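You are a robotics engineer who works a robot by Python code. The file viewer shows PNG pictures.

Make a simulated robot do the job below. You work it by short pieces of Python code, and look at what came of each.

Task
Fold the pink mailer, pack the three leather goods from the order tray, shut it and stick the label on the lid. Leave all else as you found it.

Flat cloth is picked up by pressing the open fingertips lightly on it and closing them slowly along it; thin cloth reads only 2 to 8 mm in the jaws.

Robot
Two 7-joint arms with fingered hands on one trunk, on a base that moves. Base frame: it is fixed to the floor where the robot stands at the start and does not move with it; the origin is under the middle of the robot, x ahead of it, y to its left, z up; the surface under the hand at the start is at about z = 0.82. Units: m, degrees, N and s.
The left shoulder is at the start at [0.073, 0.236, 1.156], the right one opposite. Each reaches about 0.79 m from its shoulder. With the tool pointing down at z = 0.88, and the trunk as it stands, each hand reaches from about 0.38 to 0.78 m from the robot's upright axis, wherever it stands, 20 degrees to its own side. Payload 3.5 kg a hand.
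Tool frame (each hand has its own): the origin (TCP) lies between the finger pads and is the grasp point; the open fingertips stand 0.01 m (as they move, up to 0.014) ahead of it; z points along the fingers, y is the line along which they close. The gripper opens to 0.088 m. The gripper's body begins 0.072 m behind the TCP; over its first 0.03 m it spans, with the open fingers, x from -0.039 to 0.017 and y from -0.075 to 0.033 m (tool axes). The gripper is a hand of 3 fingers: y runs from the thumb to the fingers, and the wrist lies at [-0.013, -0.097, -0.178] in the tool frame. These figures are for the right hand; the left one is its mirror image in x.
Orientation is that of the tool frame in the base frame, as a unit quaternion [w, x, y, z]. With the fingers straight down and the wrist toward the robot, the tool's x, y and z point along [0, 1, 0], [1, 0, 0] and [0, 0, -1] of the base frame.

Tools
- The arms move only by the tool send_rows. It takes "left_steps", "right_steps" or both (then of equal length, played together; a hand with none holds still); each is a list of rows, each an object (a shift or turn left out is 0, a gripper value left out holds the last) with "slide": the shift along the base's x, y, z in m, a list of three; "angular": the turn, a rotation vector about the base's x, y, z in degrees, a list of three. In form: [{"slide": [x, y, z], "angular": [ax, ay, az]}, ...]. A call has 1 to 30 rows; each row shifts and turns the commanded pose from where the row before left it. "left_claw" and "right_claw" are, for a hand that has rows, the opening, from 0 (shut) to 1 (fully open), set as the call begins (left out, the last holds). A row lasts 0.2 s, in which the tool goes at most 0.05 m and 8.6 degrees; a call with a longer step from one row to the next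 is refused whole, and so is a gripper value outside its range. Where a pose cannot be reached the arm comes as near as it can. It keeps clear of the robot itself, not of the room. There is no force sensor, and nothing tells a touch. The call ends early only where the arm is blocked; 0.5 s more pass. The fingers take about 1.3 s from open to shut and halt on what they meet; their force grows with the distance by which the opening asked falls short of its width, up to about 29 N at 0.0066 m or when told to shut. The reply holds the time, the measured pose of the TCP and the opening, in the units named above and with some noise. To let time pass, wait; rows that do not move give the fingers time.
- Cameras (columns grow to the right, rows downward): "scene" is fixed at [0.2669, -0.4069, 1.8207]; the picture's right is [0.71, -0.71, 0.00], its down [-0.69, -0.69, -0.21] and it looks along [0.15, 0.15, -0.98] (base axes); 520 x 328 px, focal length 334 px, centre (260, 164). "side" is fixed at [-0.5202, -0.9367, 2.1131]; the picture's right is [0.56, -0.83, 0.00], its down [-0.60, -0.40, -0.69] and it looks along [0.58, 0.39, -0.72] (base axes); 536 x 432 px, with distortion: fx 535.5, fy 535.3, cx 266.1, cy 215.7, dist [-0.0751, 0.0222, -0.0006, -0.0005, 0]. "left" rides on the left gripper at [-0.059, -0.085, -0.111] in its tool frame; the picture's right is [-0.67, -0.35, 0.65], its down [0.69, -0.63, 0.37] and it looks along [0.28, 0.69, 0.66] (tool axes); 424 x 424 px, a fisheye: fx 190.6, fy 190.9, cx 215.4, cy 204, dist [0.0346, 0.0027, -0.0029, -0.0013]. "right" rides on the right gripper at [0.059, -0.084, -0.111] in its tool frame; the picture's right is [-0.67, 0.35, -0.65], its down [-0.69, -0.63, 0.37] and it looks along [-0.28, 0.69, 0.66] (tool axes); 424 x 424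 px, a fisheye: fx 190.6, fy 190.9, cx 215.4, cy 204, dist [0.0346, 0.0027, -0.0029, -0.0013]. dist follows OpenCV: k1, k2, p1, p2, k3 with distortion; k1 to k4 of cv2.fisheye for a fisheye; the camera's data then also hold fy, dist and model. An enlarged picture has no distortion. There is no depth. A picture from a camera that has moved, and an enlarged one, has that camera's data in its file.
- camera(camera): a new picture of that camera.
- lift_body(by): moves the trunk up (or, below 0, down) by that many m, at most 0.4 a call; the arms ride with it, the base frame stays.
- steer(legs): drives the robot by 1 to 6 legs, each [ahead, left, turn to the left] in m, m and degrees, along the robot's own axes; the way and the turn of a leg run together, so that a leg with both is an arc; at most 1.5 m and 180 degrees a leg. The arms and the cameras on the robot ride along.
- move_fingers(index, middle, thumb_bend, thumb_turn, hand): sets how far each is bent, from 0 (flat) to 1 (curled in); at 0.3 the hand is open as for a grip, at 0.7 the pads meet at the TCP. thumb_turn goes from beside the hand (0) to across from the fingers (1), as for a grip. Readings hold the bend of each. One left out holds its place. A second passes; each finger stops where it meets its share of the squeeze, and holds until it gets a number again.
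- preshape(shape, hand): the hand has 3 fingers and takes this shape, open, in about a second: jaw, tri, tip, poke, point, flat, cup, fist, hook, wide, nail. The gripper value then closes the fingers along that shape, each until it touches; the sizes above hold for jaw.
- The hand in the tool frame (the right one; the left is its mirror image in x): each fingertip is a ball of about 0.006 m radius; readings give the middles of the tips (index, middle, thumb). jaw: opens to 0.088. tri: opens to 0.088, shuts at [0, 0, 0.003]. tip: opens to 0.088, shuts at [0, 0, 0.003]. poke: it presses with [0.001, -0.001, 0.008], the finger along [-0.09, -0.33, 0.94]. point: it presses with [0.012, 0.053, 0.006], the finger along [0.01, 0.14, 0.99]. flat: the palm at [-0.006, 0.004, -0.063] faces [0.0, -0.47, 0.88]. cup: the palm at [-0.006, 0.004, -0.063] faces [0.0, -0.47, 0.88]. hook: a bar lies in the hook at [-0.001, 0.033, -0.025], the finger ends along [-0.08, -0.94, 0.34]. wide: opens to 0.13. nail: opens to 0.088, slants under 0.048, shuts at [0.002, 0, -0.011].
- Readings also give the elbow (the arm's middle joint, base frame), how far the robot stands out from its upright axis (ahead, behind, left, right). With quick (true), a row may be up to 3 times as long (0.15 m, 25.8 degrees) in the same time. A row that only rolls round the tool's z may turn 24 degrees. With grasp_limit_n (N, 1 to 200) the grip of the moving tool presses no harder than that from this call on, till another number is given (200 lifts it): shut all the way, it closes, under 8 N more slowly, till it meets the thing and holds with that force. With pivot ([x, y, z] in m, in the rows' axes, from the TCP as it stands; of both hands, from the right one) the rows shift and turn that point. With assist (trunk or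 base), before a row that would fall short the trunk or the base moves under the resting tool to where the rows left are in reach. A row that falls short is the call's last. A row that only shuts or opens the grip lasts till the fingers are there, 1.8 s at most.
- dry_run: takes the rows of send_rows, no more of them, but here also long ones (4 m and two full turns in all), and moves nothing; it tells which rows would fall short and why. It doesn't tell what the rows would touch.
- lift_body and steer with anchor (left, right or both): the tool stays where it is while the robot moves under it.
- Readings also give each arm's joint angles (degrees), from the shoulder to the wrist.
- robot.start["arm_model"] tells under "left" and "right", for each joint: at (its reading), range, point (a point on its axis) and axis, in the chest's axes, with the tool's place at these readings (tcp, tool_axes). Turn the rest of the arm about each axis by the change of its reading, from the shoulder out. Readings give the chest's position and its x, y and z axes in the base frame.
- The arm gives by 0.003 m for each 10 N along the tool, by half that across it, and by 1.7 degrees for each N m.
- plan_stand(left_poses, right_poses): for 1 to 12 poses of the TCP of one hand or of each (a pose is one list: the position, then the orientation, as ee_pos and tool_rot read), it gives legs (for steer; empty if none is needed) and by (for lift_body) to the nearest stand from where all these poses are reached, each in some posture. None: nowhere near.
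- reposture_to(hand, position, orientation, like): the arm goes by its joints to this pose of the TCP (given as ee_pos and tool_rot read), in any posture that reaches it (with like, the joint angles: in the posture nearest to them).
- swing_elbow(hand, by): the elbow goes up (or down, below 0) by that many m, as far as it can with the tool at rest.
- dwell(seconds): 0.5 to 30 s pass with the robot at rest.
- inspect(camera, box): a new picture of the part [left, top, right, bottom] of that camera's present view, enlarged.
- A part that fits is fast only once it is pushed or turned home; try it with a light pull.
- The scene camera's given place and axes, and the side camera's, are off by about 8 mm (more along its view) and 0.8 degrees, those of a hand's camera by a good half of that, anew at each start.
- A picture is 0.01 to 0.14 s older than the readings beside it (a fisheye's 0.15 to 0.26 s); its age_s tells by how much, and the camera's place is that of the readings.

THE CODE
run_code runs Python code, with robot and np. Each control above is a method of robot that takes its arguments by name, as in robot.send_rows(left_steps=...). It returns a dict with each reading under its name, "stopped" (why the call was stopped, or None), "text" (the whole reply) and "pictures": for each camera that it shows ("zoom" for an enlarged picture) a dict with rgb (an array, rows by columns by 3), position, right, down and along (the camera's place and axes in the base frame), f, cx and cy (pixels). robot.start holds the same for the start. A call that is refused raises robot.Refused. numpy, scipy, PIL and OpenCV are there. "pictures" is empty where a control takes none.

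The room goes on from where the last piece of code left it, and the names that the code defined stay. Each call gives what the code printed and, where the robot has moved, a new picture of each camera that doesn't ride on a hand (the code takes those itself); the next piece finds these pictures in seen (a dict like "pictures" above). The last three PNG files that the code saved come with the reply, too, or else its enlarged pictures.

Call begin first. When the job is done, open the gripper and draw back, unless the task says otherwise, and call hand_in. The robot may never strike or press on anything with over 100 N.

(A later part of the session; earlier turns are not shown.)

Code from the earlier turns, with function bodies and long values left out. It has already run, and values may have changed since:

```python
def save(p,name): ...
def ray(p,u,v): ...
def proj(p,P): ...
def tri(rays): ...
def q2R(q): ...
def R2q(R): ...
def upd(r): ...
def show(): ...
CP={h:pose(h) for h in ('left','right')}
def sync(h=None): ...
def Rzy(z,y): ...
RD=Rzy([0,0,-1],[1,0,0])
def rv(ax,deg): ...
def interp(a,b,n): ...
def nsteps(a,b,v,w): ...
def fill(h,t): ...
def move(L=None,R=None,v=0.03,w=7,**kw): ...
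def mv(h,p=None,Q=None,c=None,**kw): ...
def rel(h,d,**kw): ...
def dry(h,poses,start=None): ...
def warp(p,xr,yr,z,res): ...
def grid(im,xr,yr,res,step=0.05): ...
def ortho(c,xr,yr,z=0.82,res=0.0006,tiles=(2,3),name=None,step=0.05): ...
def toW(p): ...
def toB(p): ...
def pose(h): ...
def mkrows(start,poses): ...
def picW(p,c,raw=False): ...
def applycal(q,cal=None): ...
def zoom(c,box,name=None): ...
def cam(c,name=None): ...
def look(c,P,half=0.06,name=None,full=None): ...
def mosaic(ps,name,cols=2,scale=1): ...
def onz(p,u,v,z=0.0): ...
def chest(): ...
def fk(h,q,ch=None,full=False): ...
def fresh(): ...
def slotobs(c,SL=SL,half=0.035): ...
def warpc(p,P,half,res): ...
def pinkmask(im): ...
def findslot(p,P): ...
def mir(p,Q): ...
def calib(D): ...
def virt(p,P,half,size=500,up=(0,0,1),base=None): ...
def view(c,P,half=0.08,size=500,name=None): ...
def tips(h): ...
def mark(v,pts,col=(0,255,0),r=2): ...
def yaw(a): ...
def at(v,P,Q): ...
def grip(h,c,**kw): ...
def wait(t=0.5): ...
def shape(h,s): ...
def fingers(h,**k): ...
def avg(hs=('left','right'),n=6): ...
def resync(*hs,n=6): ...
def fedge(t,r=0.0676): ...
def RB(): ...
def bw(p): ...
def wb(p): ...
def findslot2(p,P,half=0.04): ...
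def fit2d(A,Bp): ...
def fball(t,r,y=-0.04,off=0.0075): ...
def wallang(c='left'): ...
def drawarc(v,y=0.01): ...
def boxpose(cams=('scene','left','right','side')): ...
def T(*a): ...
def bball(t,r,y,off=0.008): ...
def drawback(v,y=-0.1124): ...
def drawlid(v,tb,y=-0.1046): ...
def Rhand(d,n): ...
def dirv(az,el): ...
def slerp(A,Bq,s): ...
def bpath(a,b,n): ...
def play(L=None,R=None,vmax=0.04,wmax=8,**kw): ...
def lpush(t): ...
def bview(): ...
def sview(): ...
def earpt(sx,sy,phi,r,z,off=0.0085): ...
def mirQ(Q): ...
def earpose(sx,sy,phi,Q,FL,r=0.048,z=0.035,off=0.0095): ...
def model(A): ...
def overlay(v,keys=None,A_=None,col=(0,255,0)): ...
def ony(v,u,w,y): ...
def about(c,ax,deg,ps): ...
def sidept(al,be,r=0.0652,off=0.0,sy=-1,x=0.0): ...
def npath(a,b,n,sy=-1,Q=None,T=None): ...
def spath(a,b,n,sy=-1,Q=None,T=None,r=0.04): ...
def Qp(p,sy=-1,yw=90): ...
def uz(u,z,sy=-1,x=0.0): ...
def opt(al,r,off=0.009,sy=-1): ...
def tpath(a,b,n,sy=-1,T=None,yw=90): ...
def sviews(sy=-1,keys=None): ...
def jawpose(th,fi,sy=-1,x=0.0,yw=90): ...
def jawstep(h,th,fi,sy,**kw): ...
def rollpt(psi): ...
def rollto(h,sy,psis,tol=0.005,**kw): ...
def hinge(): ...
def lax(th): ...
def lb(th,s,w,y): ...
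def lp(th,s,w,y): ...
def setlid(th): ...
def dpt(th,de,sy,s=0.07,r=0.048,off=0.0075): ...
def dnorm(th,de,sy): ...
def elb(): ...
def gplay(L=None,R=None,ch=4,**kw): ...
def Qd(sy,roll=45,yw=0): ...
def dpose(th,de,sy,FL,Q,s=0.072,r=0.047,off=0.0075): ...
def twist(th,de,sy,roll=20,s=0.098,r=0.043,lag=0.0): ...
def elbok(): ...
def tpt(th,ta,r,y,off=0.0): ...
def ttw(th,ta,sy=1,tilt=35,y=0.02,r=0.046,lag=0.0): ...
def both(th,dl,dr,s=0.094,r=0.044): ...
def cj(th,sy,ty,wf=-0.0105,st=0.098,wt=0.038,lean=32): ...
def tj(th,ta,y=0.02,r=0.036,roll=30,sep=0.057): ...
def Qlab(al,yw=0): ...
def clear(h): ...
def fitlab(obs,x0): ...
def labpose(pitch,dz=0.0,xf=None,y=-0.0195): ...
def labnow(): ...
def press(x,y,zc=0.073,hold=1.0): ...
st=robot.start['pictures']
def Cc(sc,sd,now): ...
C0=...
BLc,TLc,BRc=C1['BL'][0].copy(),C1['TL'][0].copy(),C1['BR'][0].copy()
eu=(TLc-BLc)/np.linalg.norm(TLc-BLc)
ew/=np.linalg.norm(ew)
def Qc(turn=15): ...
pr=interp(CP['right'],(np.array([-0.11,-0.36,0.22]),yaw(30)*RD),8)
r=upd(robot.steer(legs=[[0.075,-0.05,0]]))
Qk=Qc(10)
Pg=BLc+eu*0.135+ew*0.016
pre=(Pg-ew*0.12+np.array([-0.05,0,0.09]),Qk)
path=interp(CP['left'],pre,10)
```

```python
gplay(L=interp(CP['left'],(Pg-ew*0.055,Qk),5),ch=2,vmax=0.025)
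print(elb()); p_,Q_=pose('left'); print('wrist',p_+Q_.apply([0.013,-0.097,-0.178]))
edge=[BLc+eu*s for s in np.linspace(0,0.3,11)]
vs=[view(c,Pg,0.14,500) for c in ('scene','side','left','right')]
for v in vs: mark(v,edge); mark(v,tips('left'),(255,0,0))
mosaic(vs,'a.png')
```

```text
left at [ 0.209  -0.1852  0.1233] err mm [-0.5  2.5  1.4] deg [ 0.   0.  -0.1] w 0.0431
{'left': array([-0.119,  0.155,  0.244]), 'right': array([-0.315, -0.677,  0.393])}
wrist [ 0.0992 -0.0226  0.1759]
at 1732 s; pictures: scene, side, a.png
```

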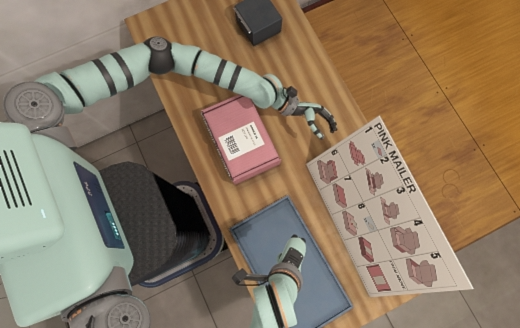

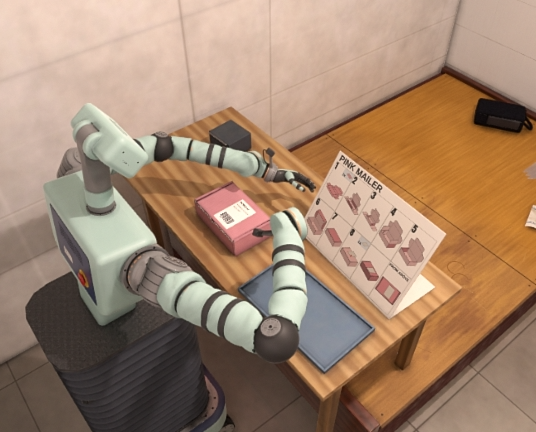

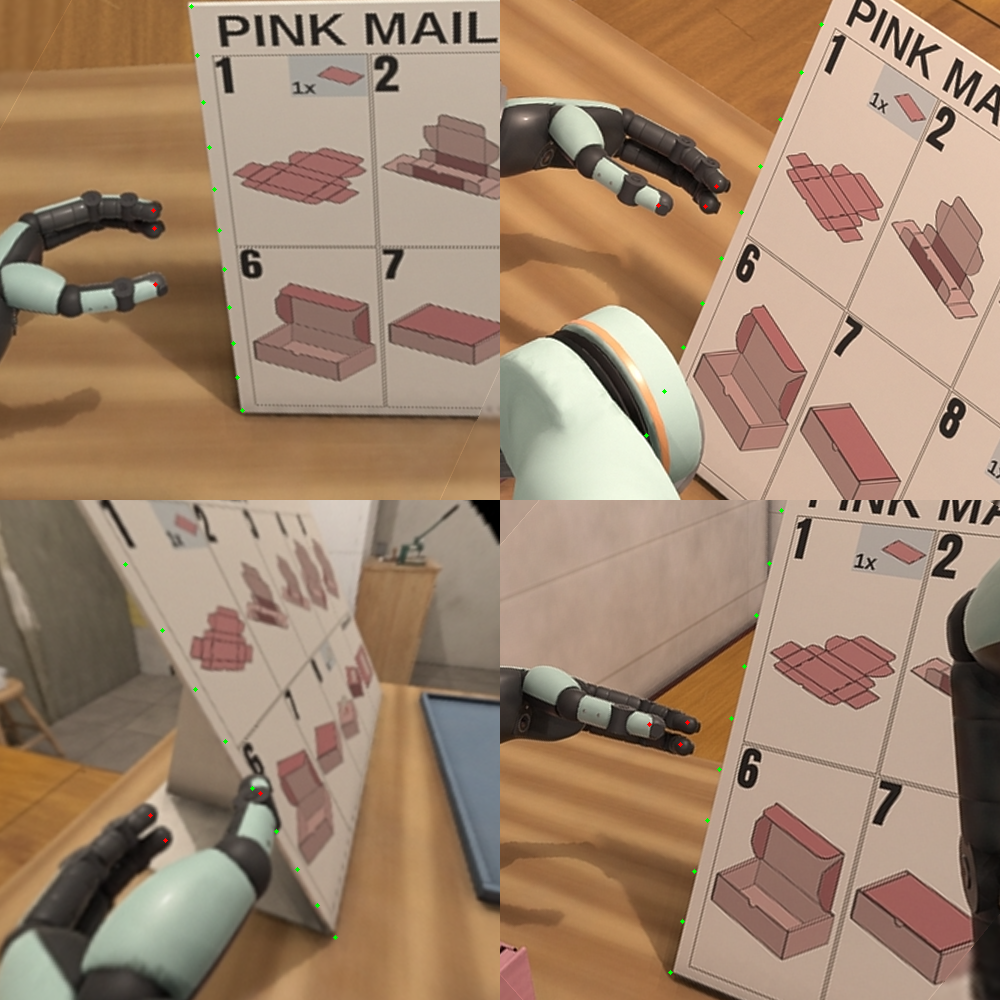

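```python
Pg2=Pg+ew*0.004
gplay(L=interp(CP['left'],(Pg2,Qk),8),ch=4)
grip('left',0.12)
piv=np.array([0.215,-0.65,0])
def cardpose(a): return (piv+yaw(a).apply(Pg2-piv),yaw(a)*Qk)
gplay(L=[cardpose(a) for a in np.linspace(0.4,4,10)],ch=5)
print(elb()); p_,Q_=pose('left'); print('wrist',p_+Q_.apply([0.013,-0.097,-0.178]))
o0=[C0[k][0] for k in C0]
vs=[view('scene',[0.18,-0.42,0.1],0.33,500),view('side',[0.18,-0.42,0.1],0.33,500),view('left',Pg,0.14,500),view('right',Pg,0.2,500)]
for v in vs: mark(v,o0)
mosaic(vs,'a.png')
```

```text
left at [ 0.2076 -0.2453  0.1217] err mm [0.4 1.3 0.4] deg [ 0.3  0.2 -0.3] w 0.0431
left at [ 0.1788 -0.2453  0.1234] err mm [-0.3  2.8  2.1] deg [ 0.3  0.2 -0.3] w 0.0114
{'left': array([-0.139,  0.121,  0.19 ]), 'right': array([-0.315, -0.677,  0.393])}
wrist [ 0.0584 -0.0907  0.1769]
at 1739 s; pictures: scene, side, a.png
```

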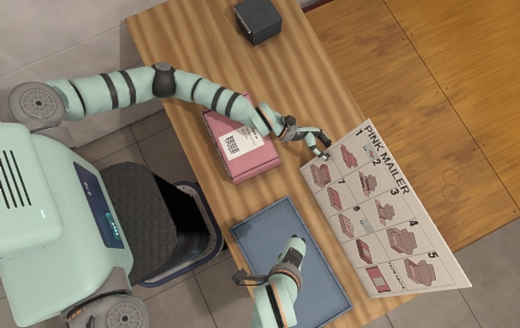

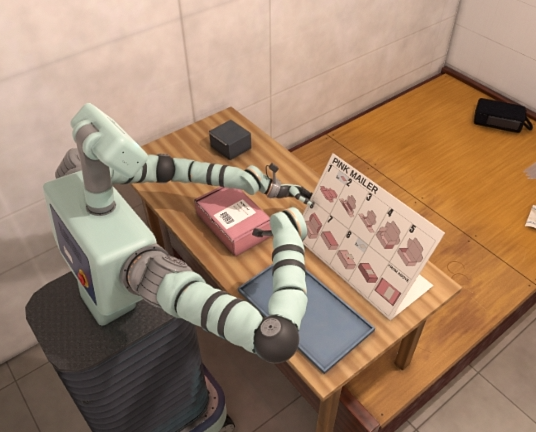

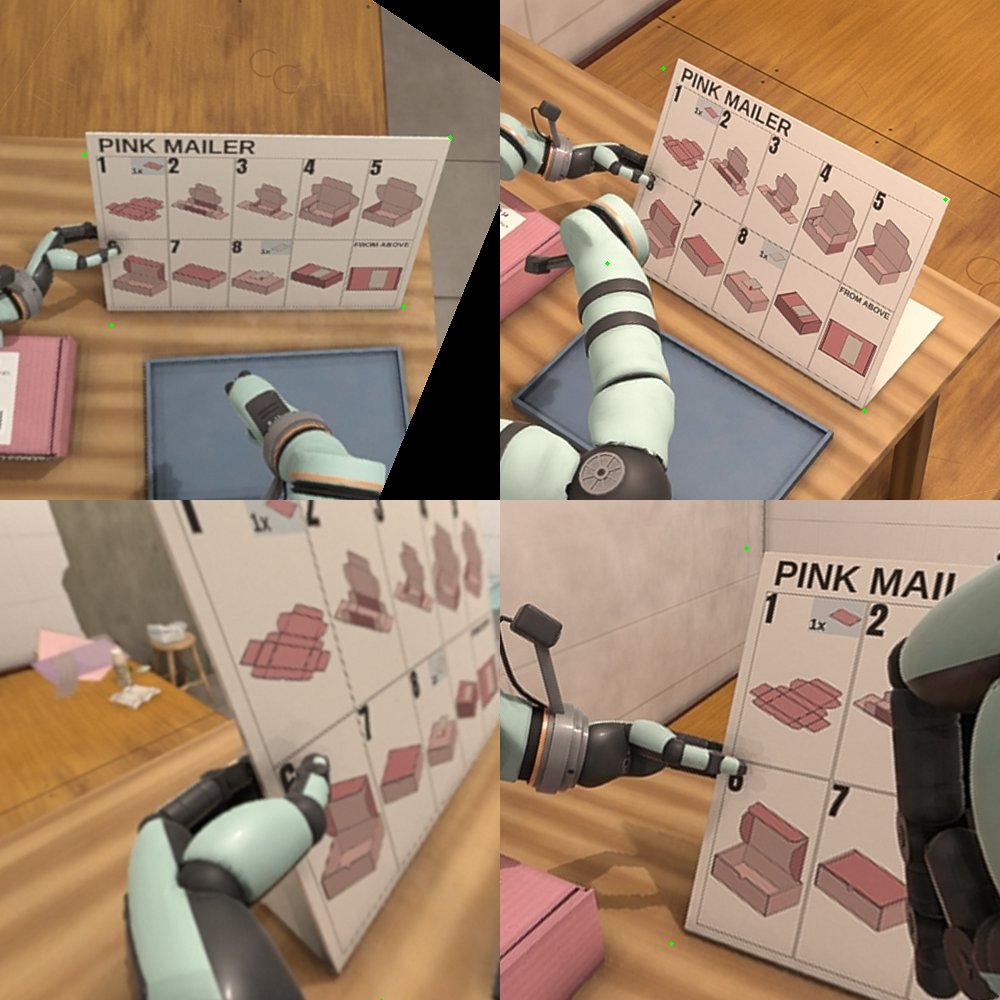

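```python
for a_ in (np.linspace(4.4,6,5),np.linspace(6.3,7.5,5)):
    gplay(L=[cardpose(a) for a in a_],ch=5)
    print(elb()['left']); assert elb()['left'][2]>0.13
vs=[view('scene',[0.18,-0.42,0.1],0.33,500),view('side',[0.18,-0.42,0.1],0.33,500),view('left',Pg,0.14,500),view('right',Pg,0.2,500)]
for v in vs: mark(v,o0)
mosaic(vs,'a.png')
```

```text
left at [ 0.1643 -0.2459  0.1222] err mm [-0.7  3.7  0.9] deg [ 0.1  0.2 -0. ] w 0.0114
[-0.152  0.12   0.165]
left at [ 0.1543 -0.2502  0.1224] err mm [-0.3  0.8  1.1] deg [ 0.1  0.1 -0.1] w 0.0109
[-0.161  0.119  0.153]
at 1742 s; pictures: scene, side, a.png
```

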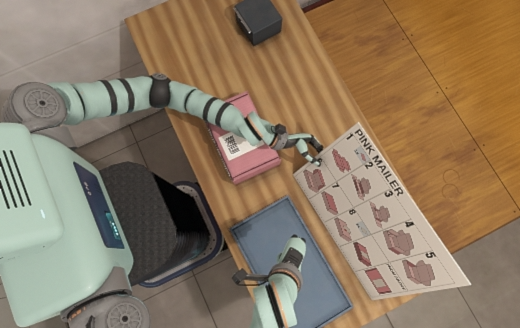

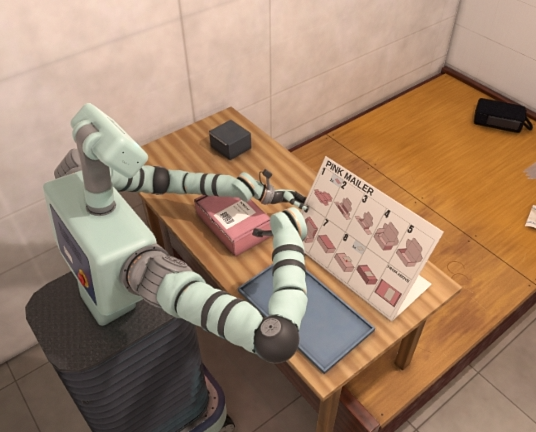

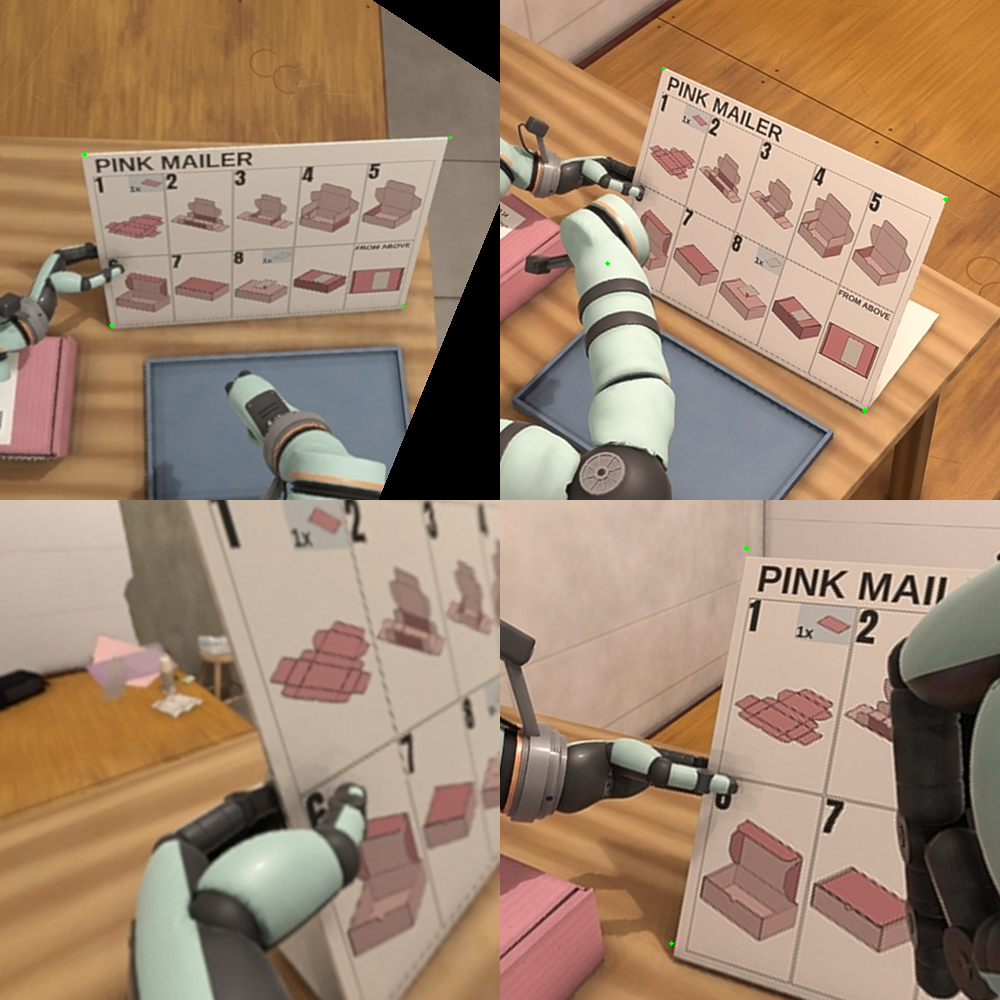

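```python
grip('left',0.5)
p,Q=CP['left']; eu2=yaw(7.5).apply(eu); ew2=yaw(7.5).apply(ew)
for k in range(1,4):
    mv('left',p+eu2*0.015*k-ew2*0.017*k,Q,v=0.01,quiet=True); print(elb()['left']); assert elb()['left'][2]>0.125
p,Q=CP['left']
for k in range(1,4):
    mv('left',p+np.array([0,0.02,0.03])*k,Q,v=0.02,quiet=True); print(elb()['left']); assert elb()['left'][2]>0.125
show()
```

```text
[-0.158  0.136  0.16 ]
[-0.153  0.149  0.171]
[-0.15   0.162  0.18 ]
[-0.148  0.183  0.2  ]
[-0.145  0.203  0.221]
[-0.146  0.222  0.243]
left [ 0.1729 -0.138   0.2509] x [-0.49 -0.03 -0.87] y [ 0.84  0.25 -0.48] z [ 0.24 -0.97 -0.1 ] w 0.0428 jaw 
   j [63.9, 42.0, -43.2, 93.7, 62.3, -45.3, 141.7] elb [0.3832, 0.1604, 1.0631]
right [-0.0333 -0.4099  0.221 ] x [-0.5   0.86  0.01] y [0.86 0.5  0.  ] z [-0.    0.01 -1.  ] w 0.0 poke 
   j [53.7, 95.6, -35.4, 130.1, 105.4, -66.3, 43.9] elb [-0.0642, -0.6364, 1.2114]
t 1749.3 stopped None base [-0.0372, -0.0908, -18.5] chest [-0.0256, -0.0963, 1.1578]
at 1749 s; pictures: scene, side
```

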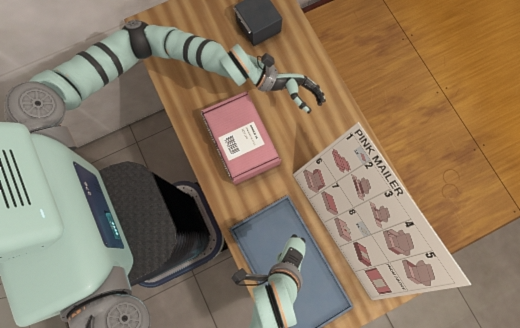

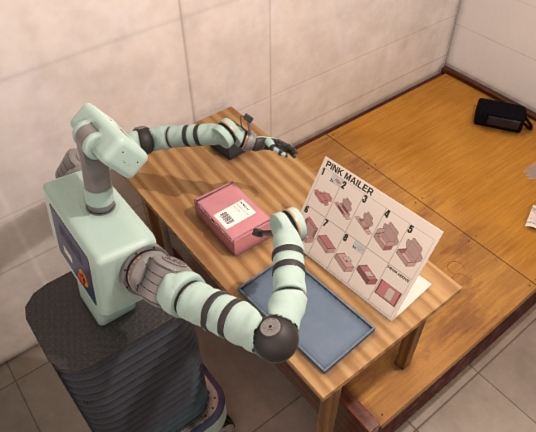

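```python
shape('right','jaw'); grip('right',1.0)
gplay(L=interp(CP['left'],(np.array([0.13,-0.03,0.27]),CP['left'][1]),4),ch=2,vmax=0.025,lc=1.0)
r=upd(robot.steer(legs=[[-0.075,0,0]])); print(r['stopped']); wait(0.5); resync('left','right')
upd(robot.dwell(seconds=20))
Pb=bw([0,0,0.05])
vs=[view(c,Pb,0.16,600) for c in ('scene','side','left','right')]
mosaic(vs,'a.png')
a2=cam('scene'); b2=cam('side')
mosaic([st['scene']['rgb'],a2['rgb']],'b.png',cols=1,scale=2)
show(); print(elb())
```

```text
left at [ 0.1277 -0.028   0.2698] err mm [-2.3  2.  -0.2] deg [ 0.1  0.1 -0.1] w 0.0878
None
left resync mm [-76.2   2.7   0.9] sd [0.1 0.  0.1]
right resync mm [-74.4   0.8   0.4] sd [0.1 0.1 0. ]
left [ 0.0538 -0.0273  0.2709] x [-0.49 -0.04 -0.87] y [ 0.84  0.26 -0.49] z [ 0.24 -0.97 -0.1 ] w 0.0878 jaw 
   j [55.3, 63.1, -38.0, 107.2, 77.0, -39.9, 133.9] elb [0.2793, 0.2908, 1.0944]
right [-0.1088 -0.4082  0.2215] x [-0.5   0.86  0.01] y [0.86 0.5  0.  ] z [-0.    0.01 -1.  ] w 0.0874 jaw 
   j [53.8, 95.7, -35.3, 130.1, 105.6, -66.4, 43.9] elb [-0.1351, -0.6117, 1.2072]
t 1779.1 stopped None base [-0.1082, -0.0644, -18.6] chest [-0.0979, -0.0728, 1.1576]
{'left': array([-0.286,  0.313,  0.274]), 'right': array([-0.389, -0.675,  0.387])}
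at 1779 s; pictures: scene, side, a.png, b.png
```

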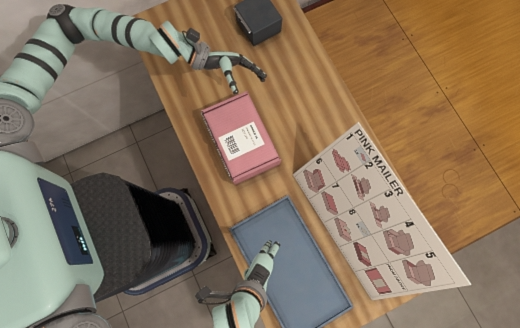

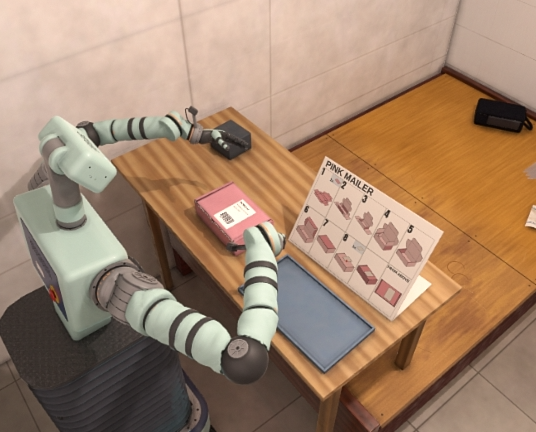

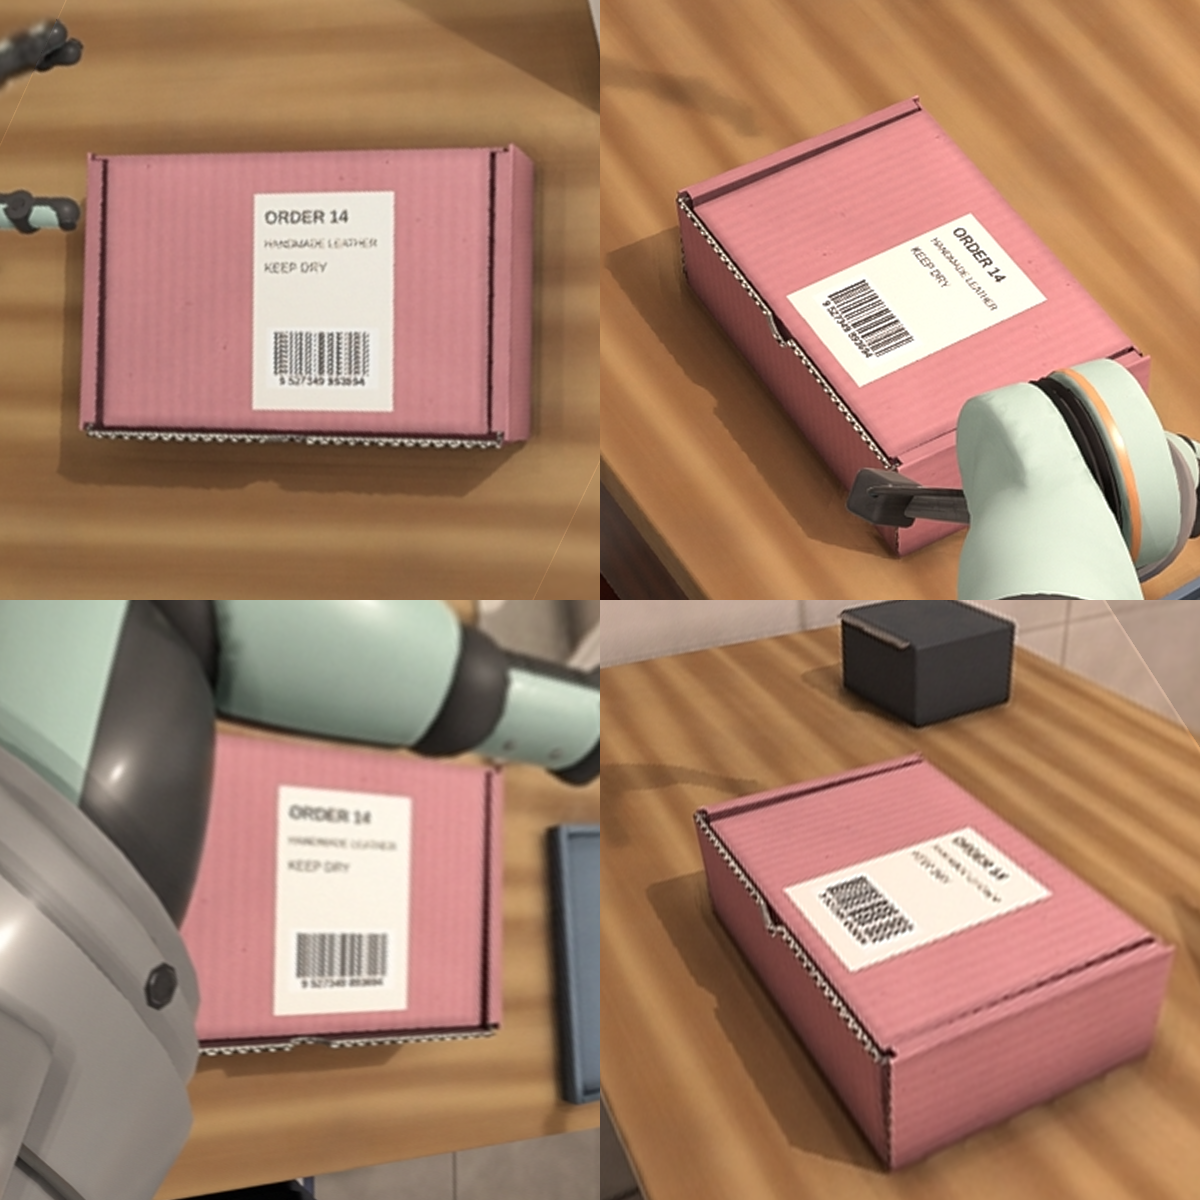

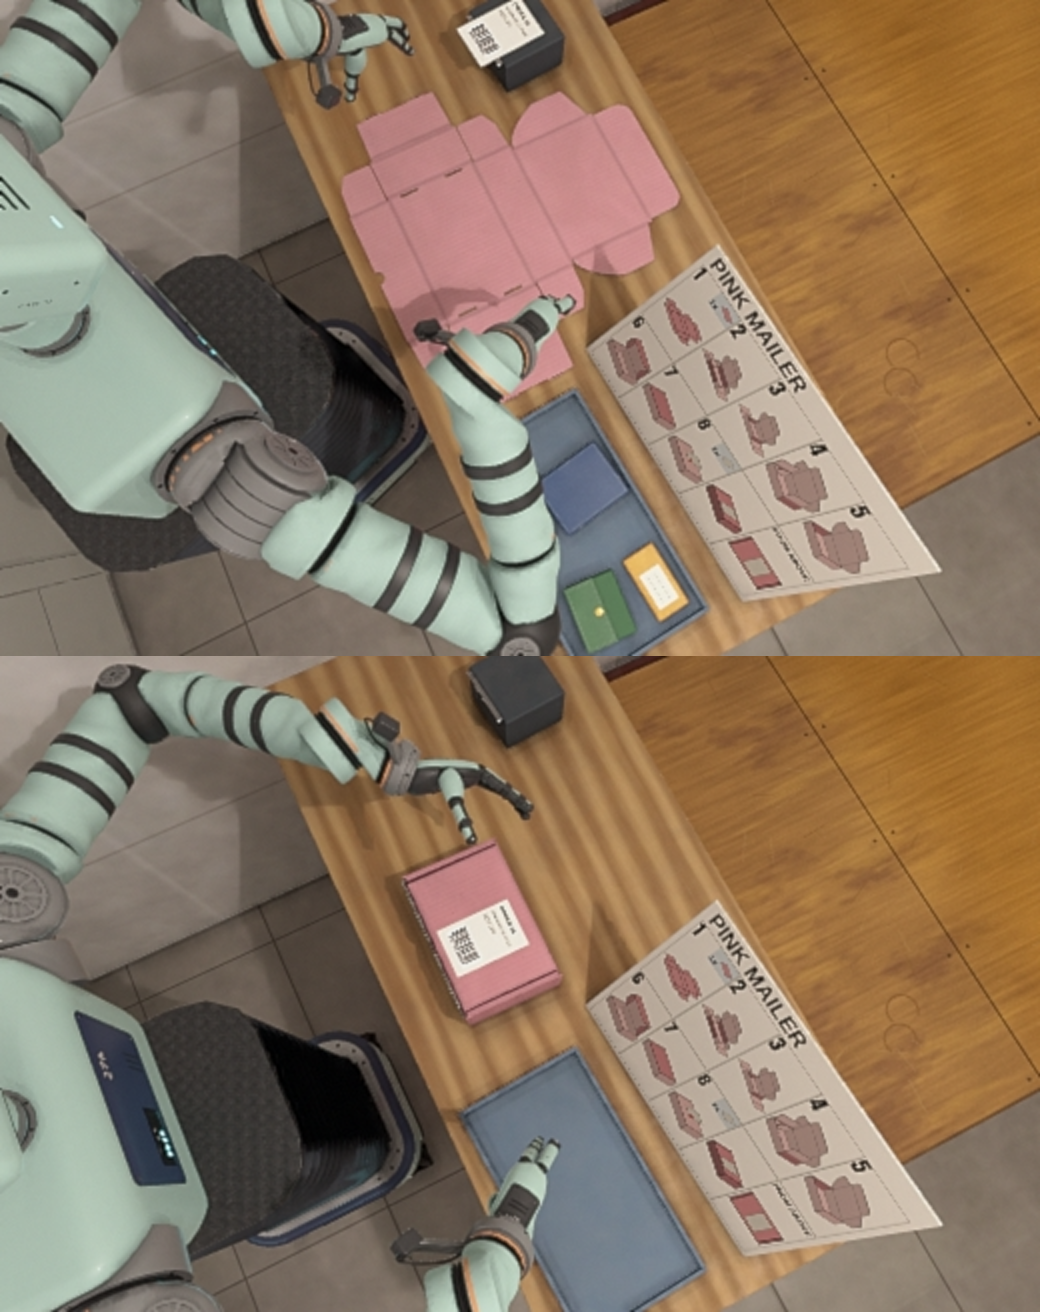

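Request:
hand_in()

```text
Handed in.
```

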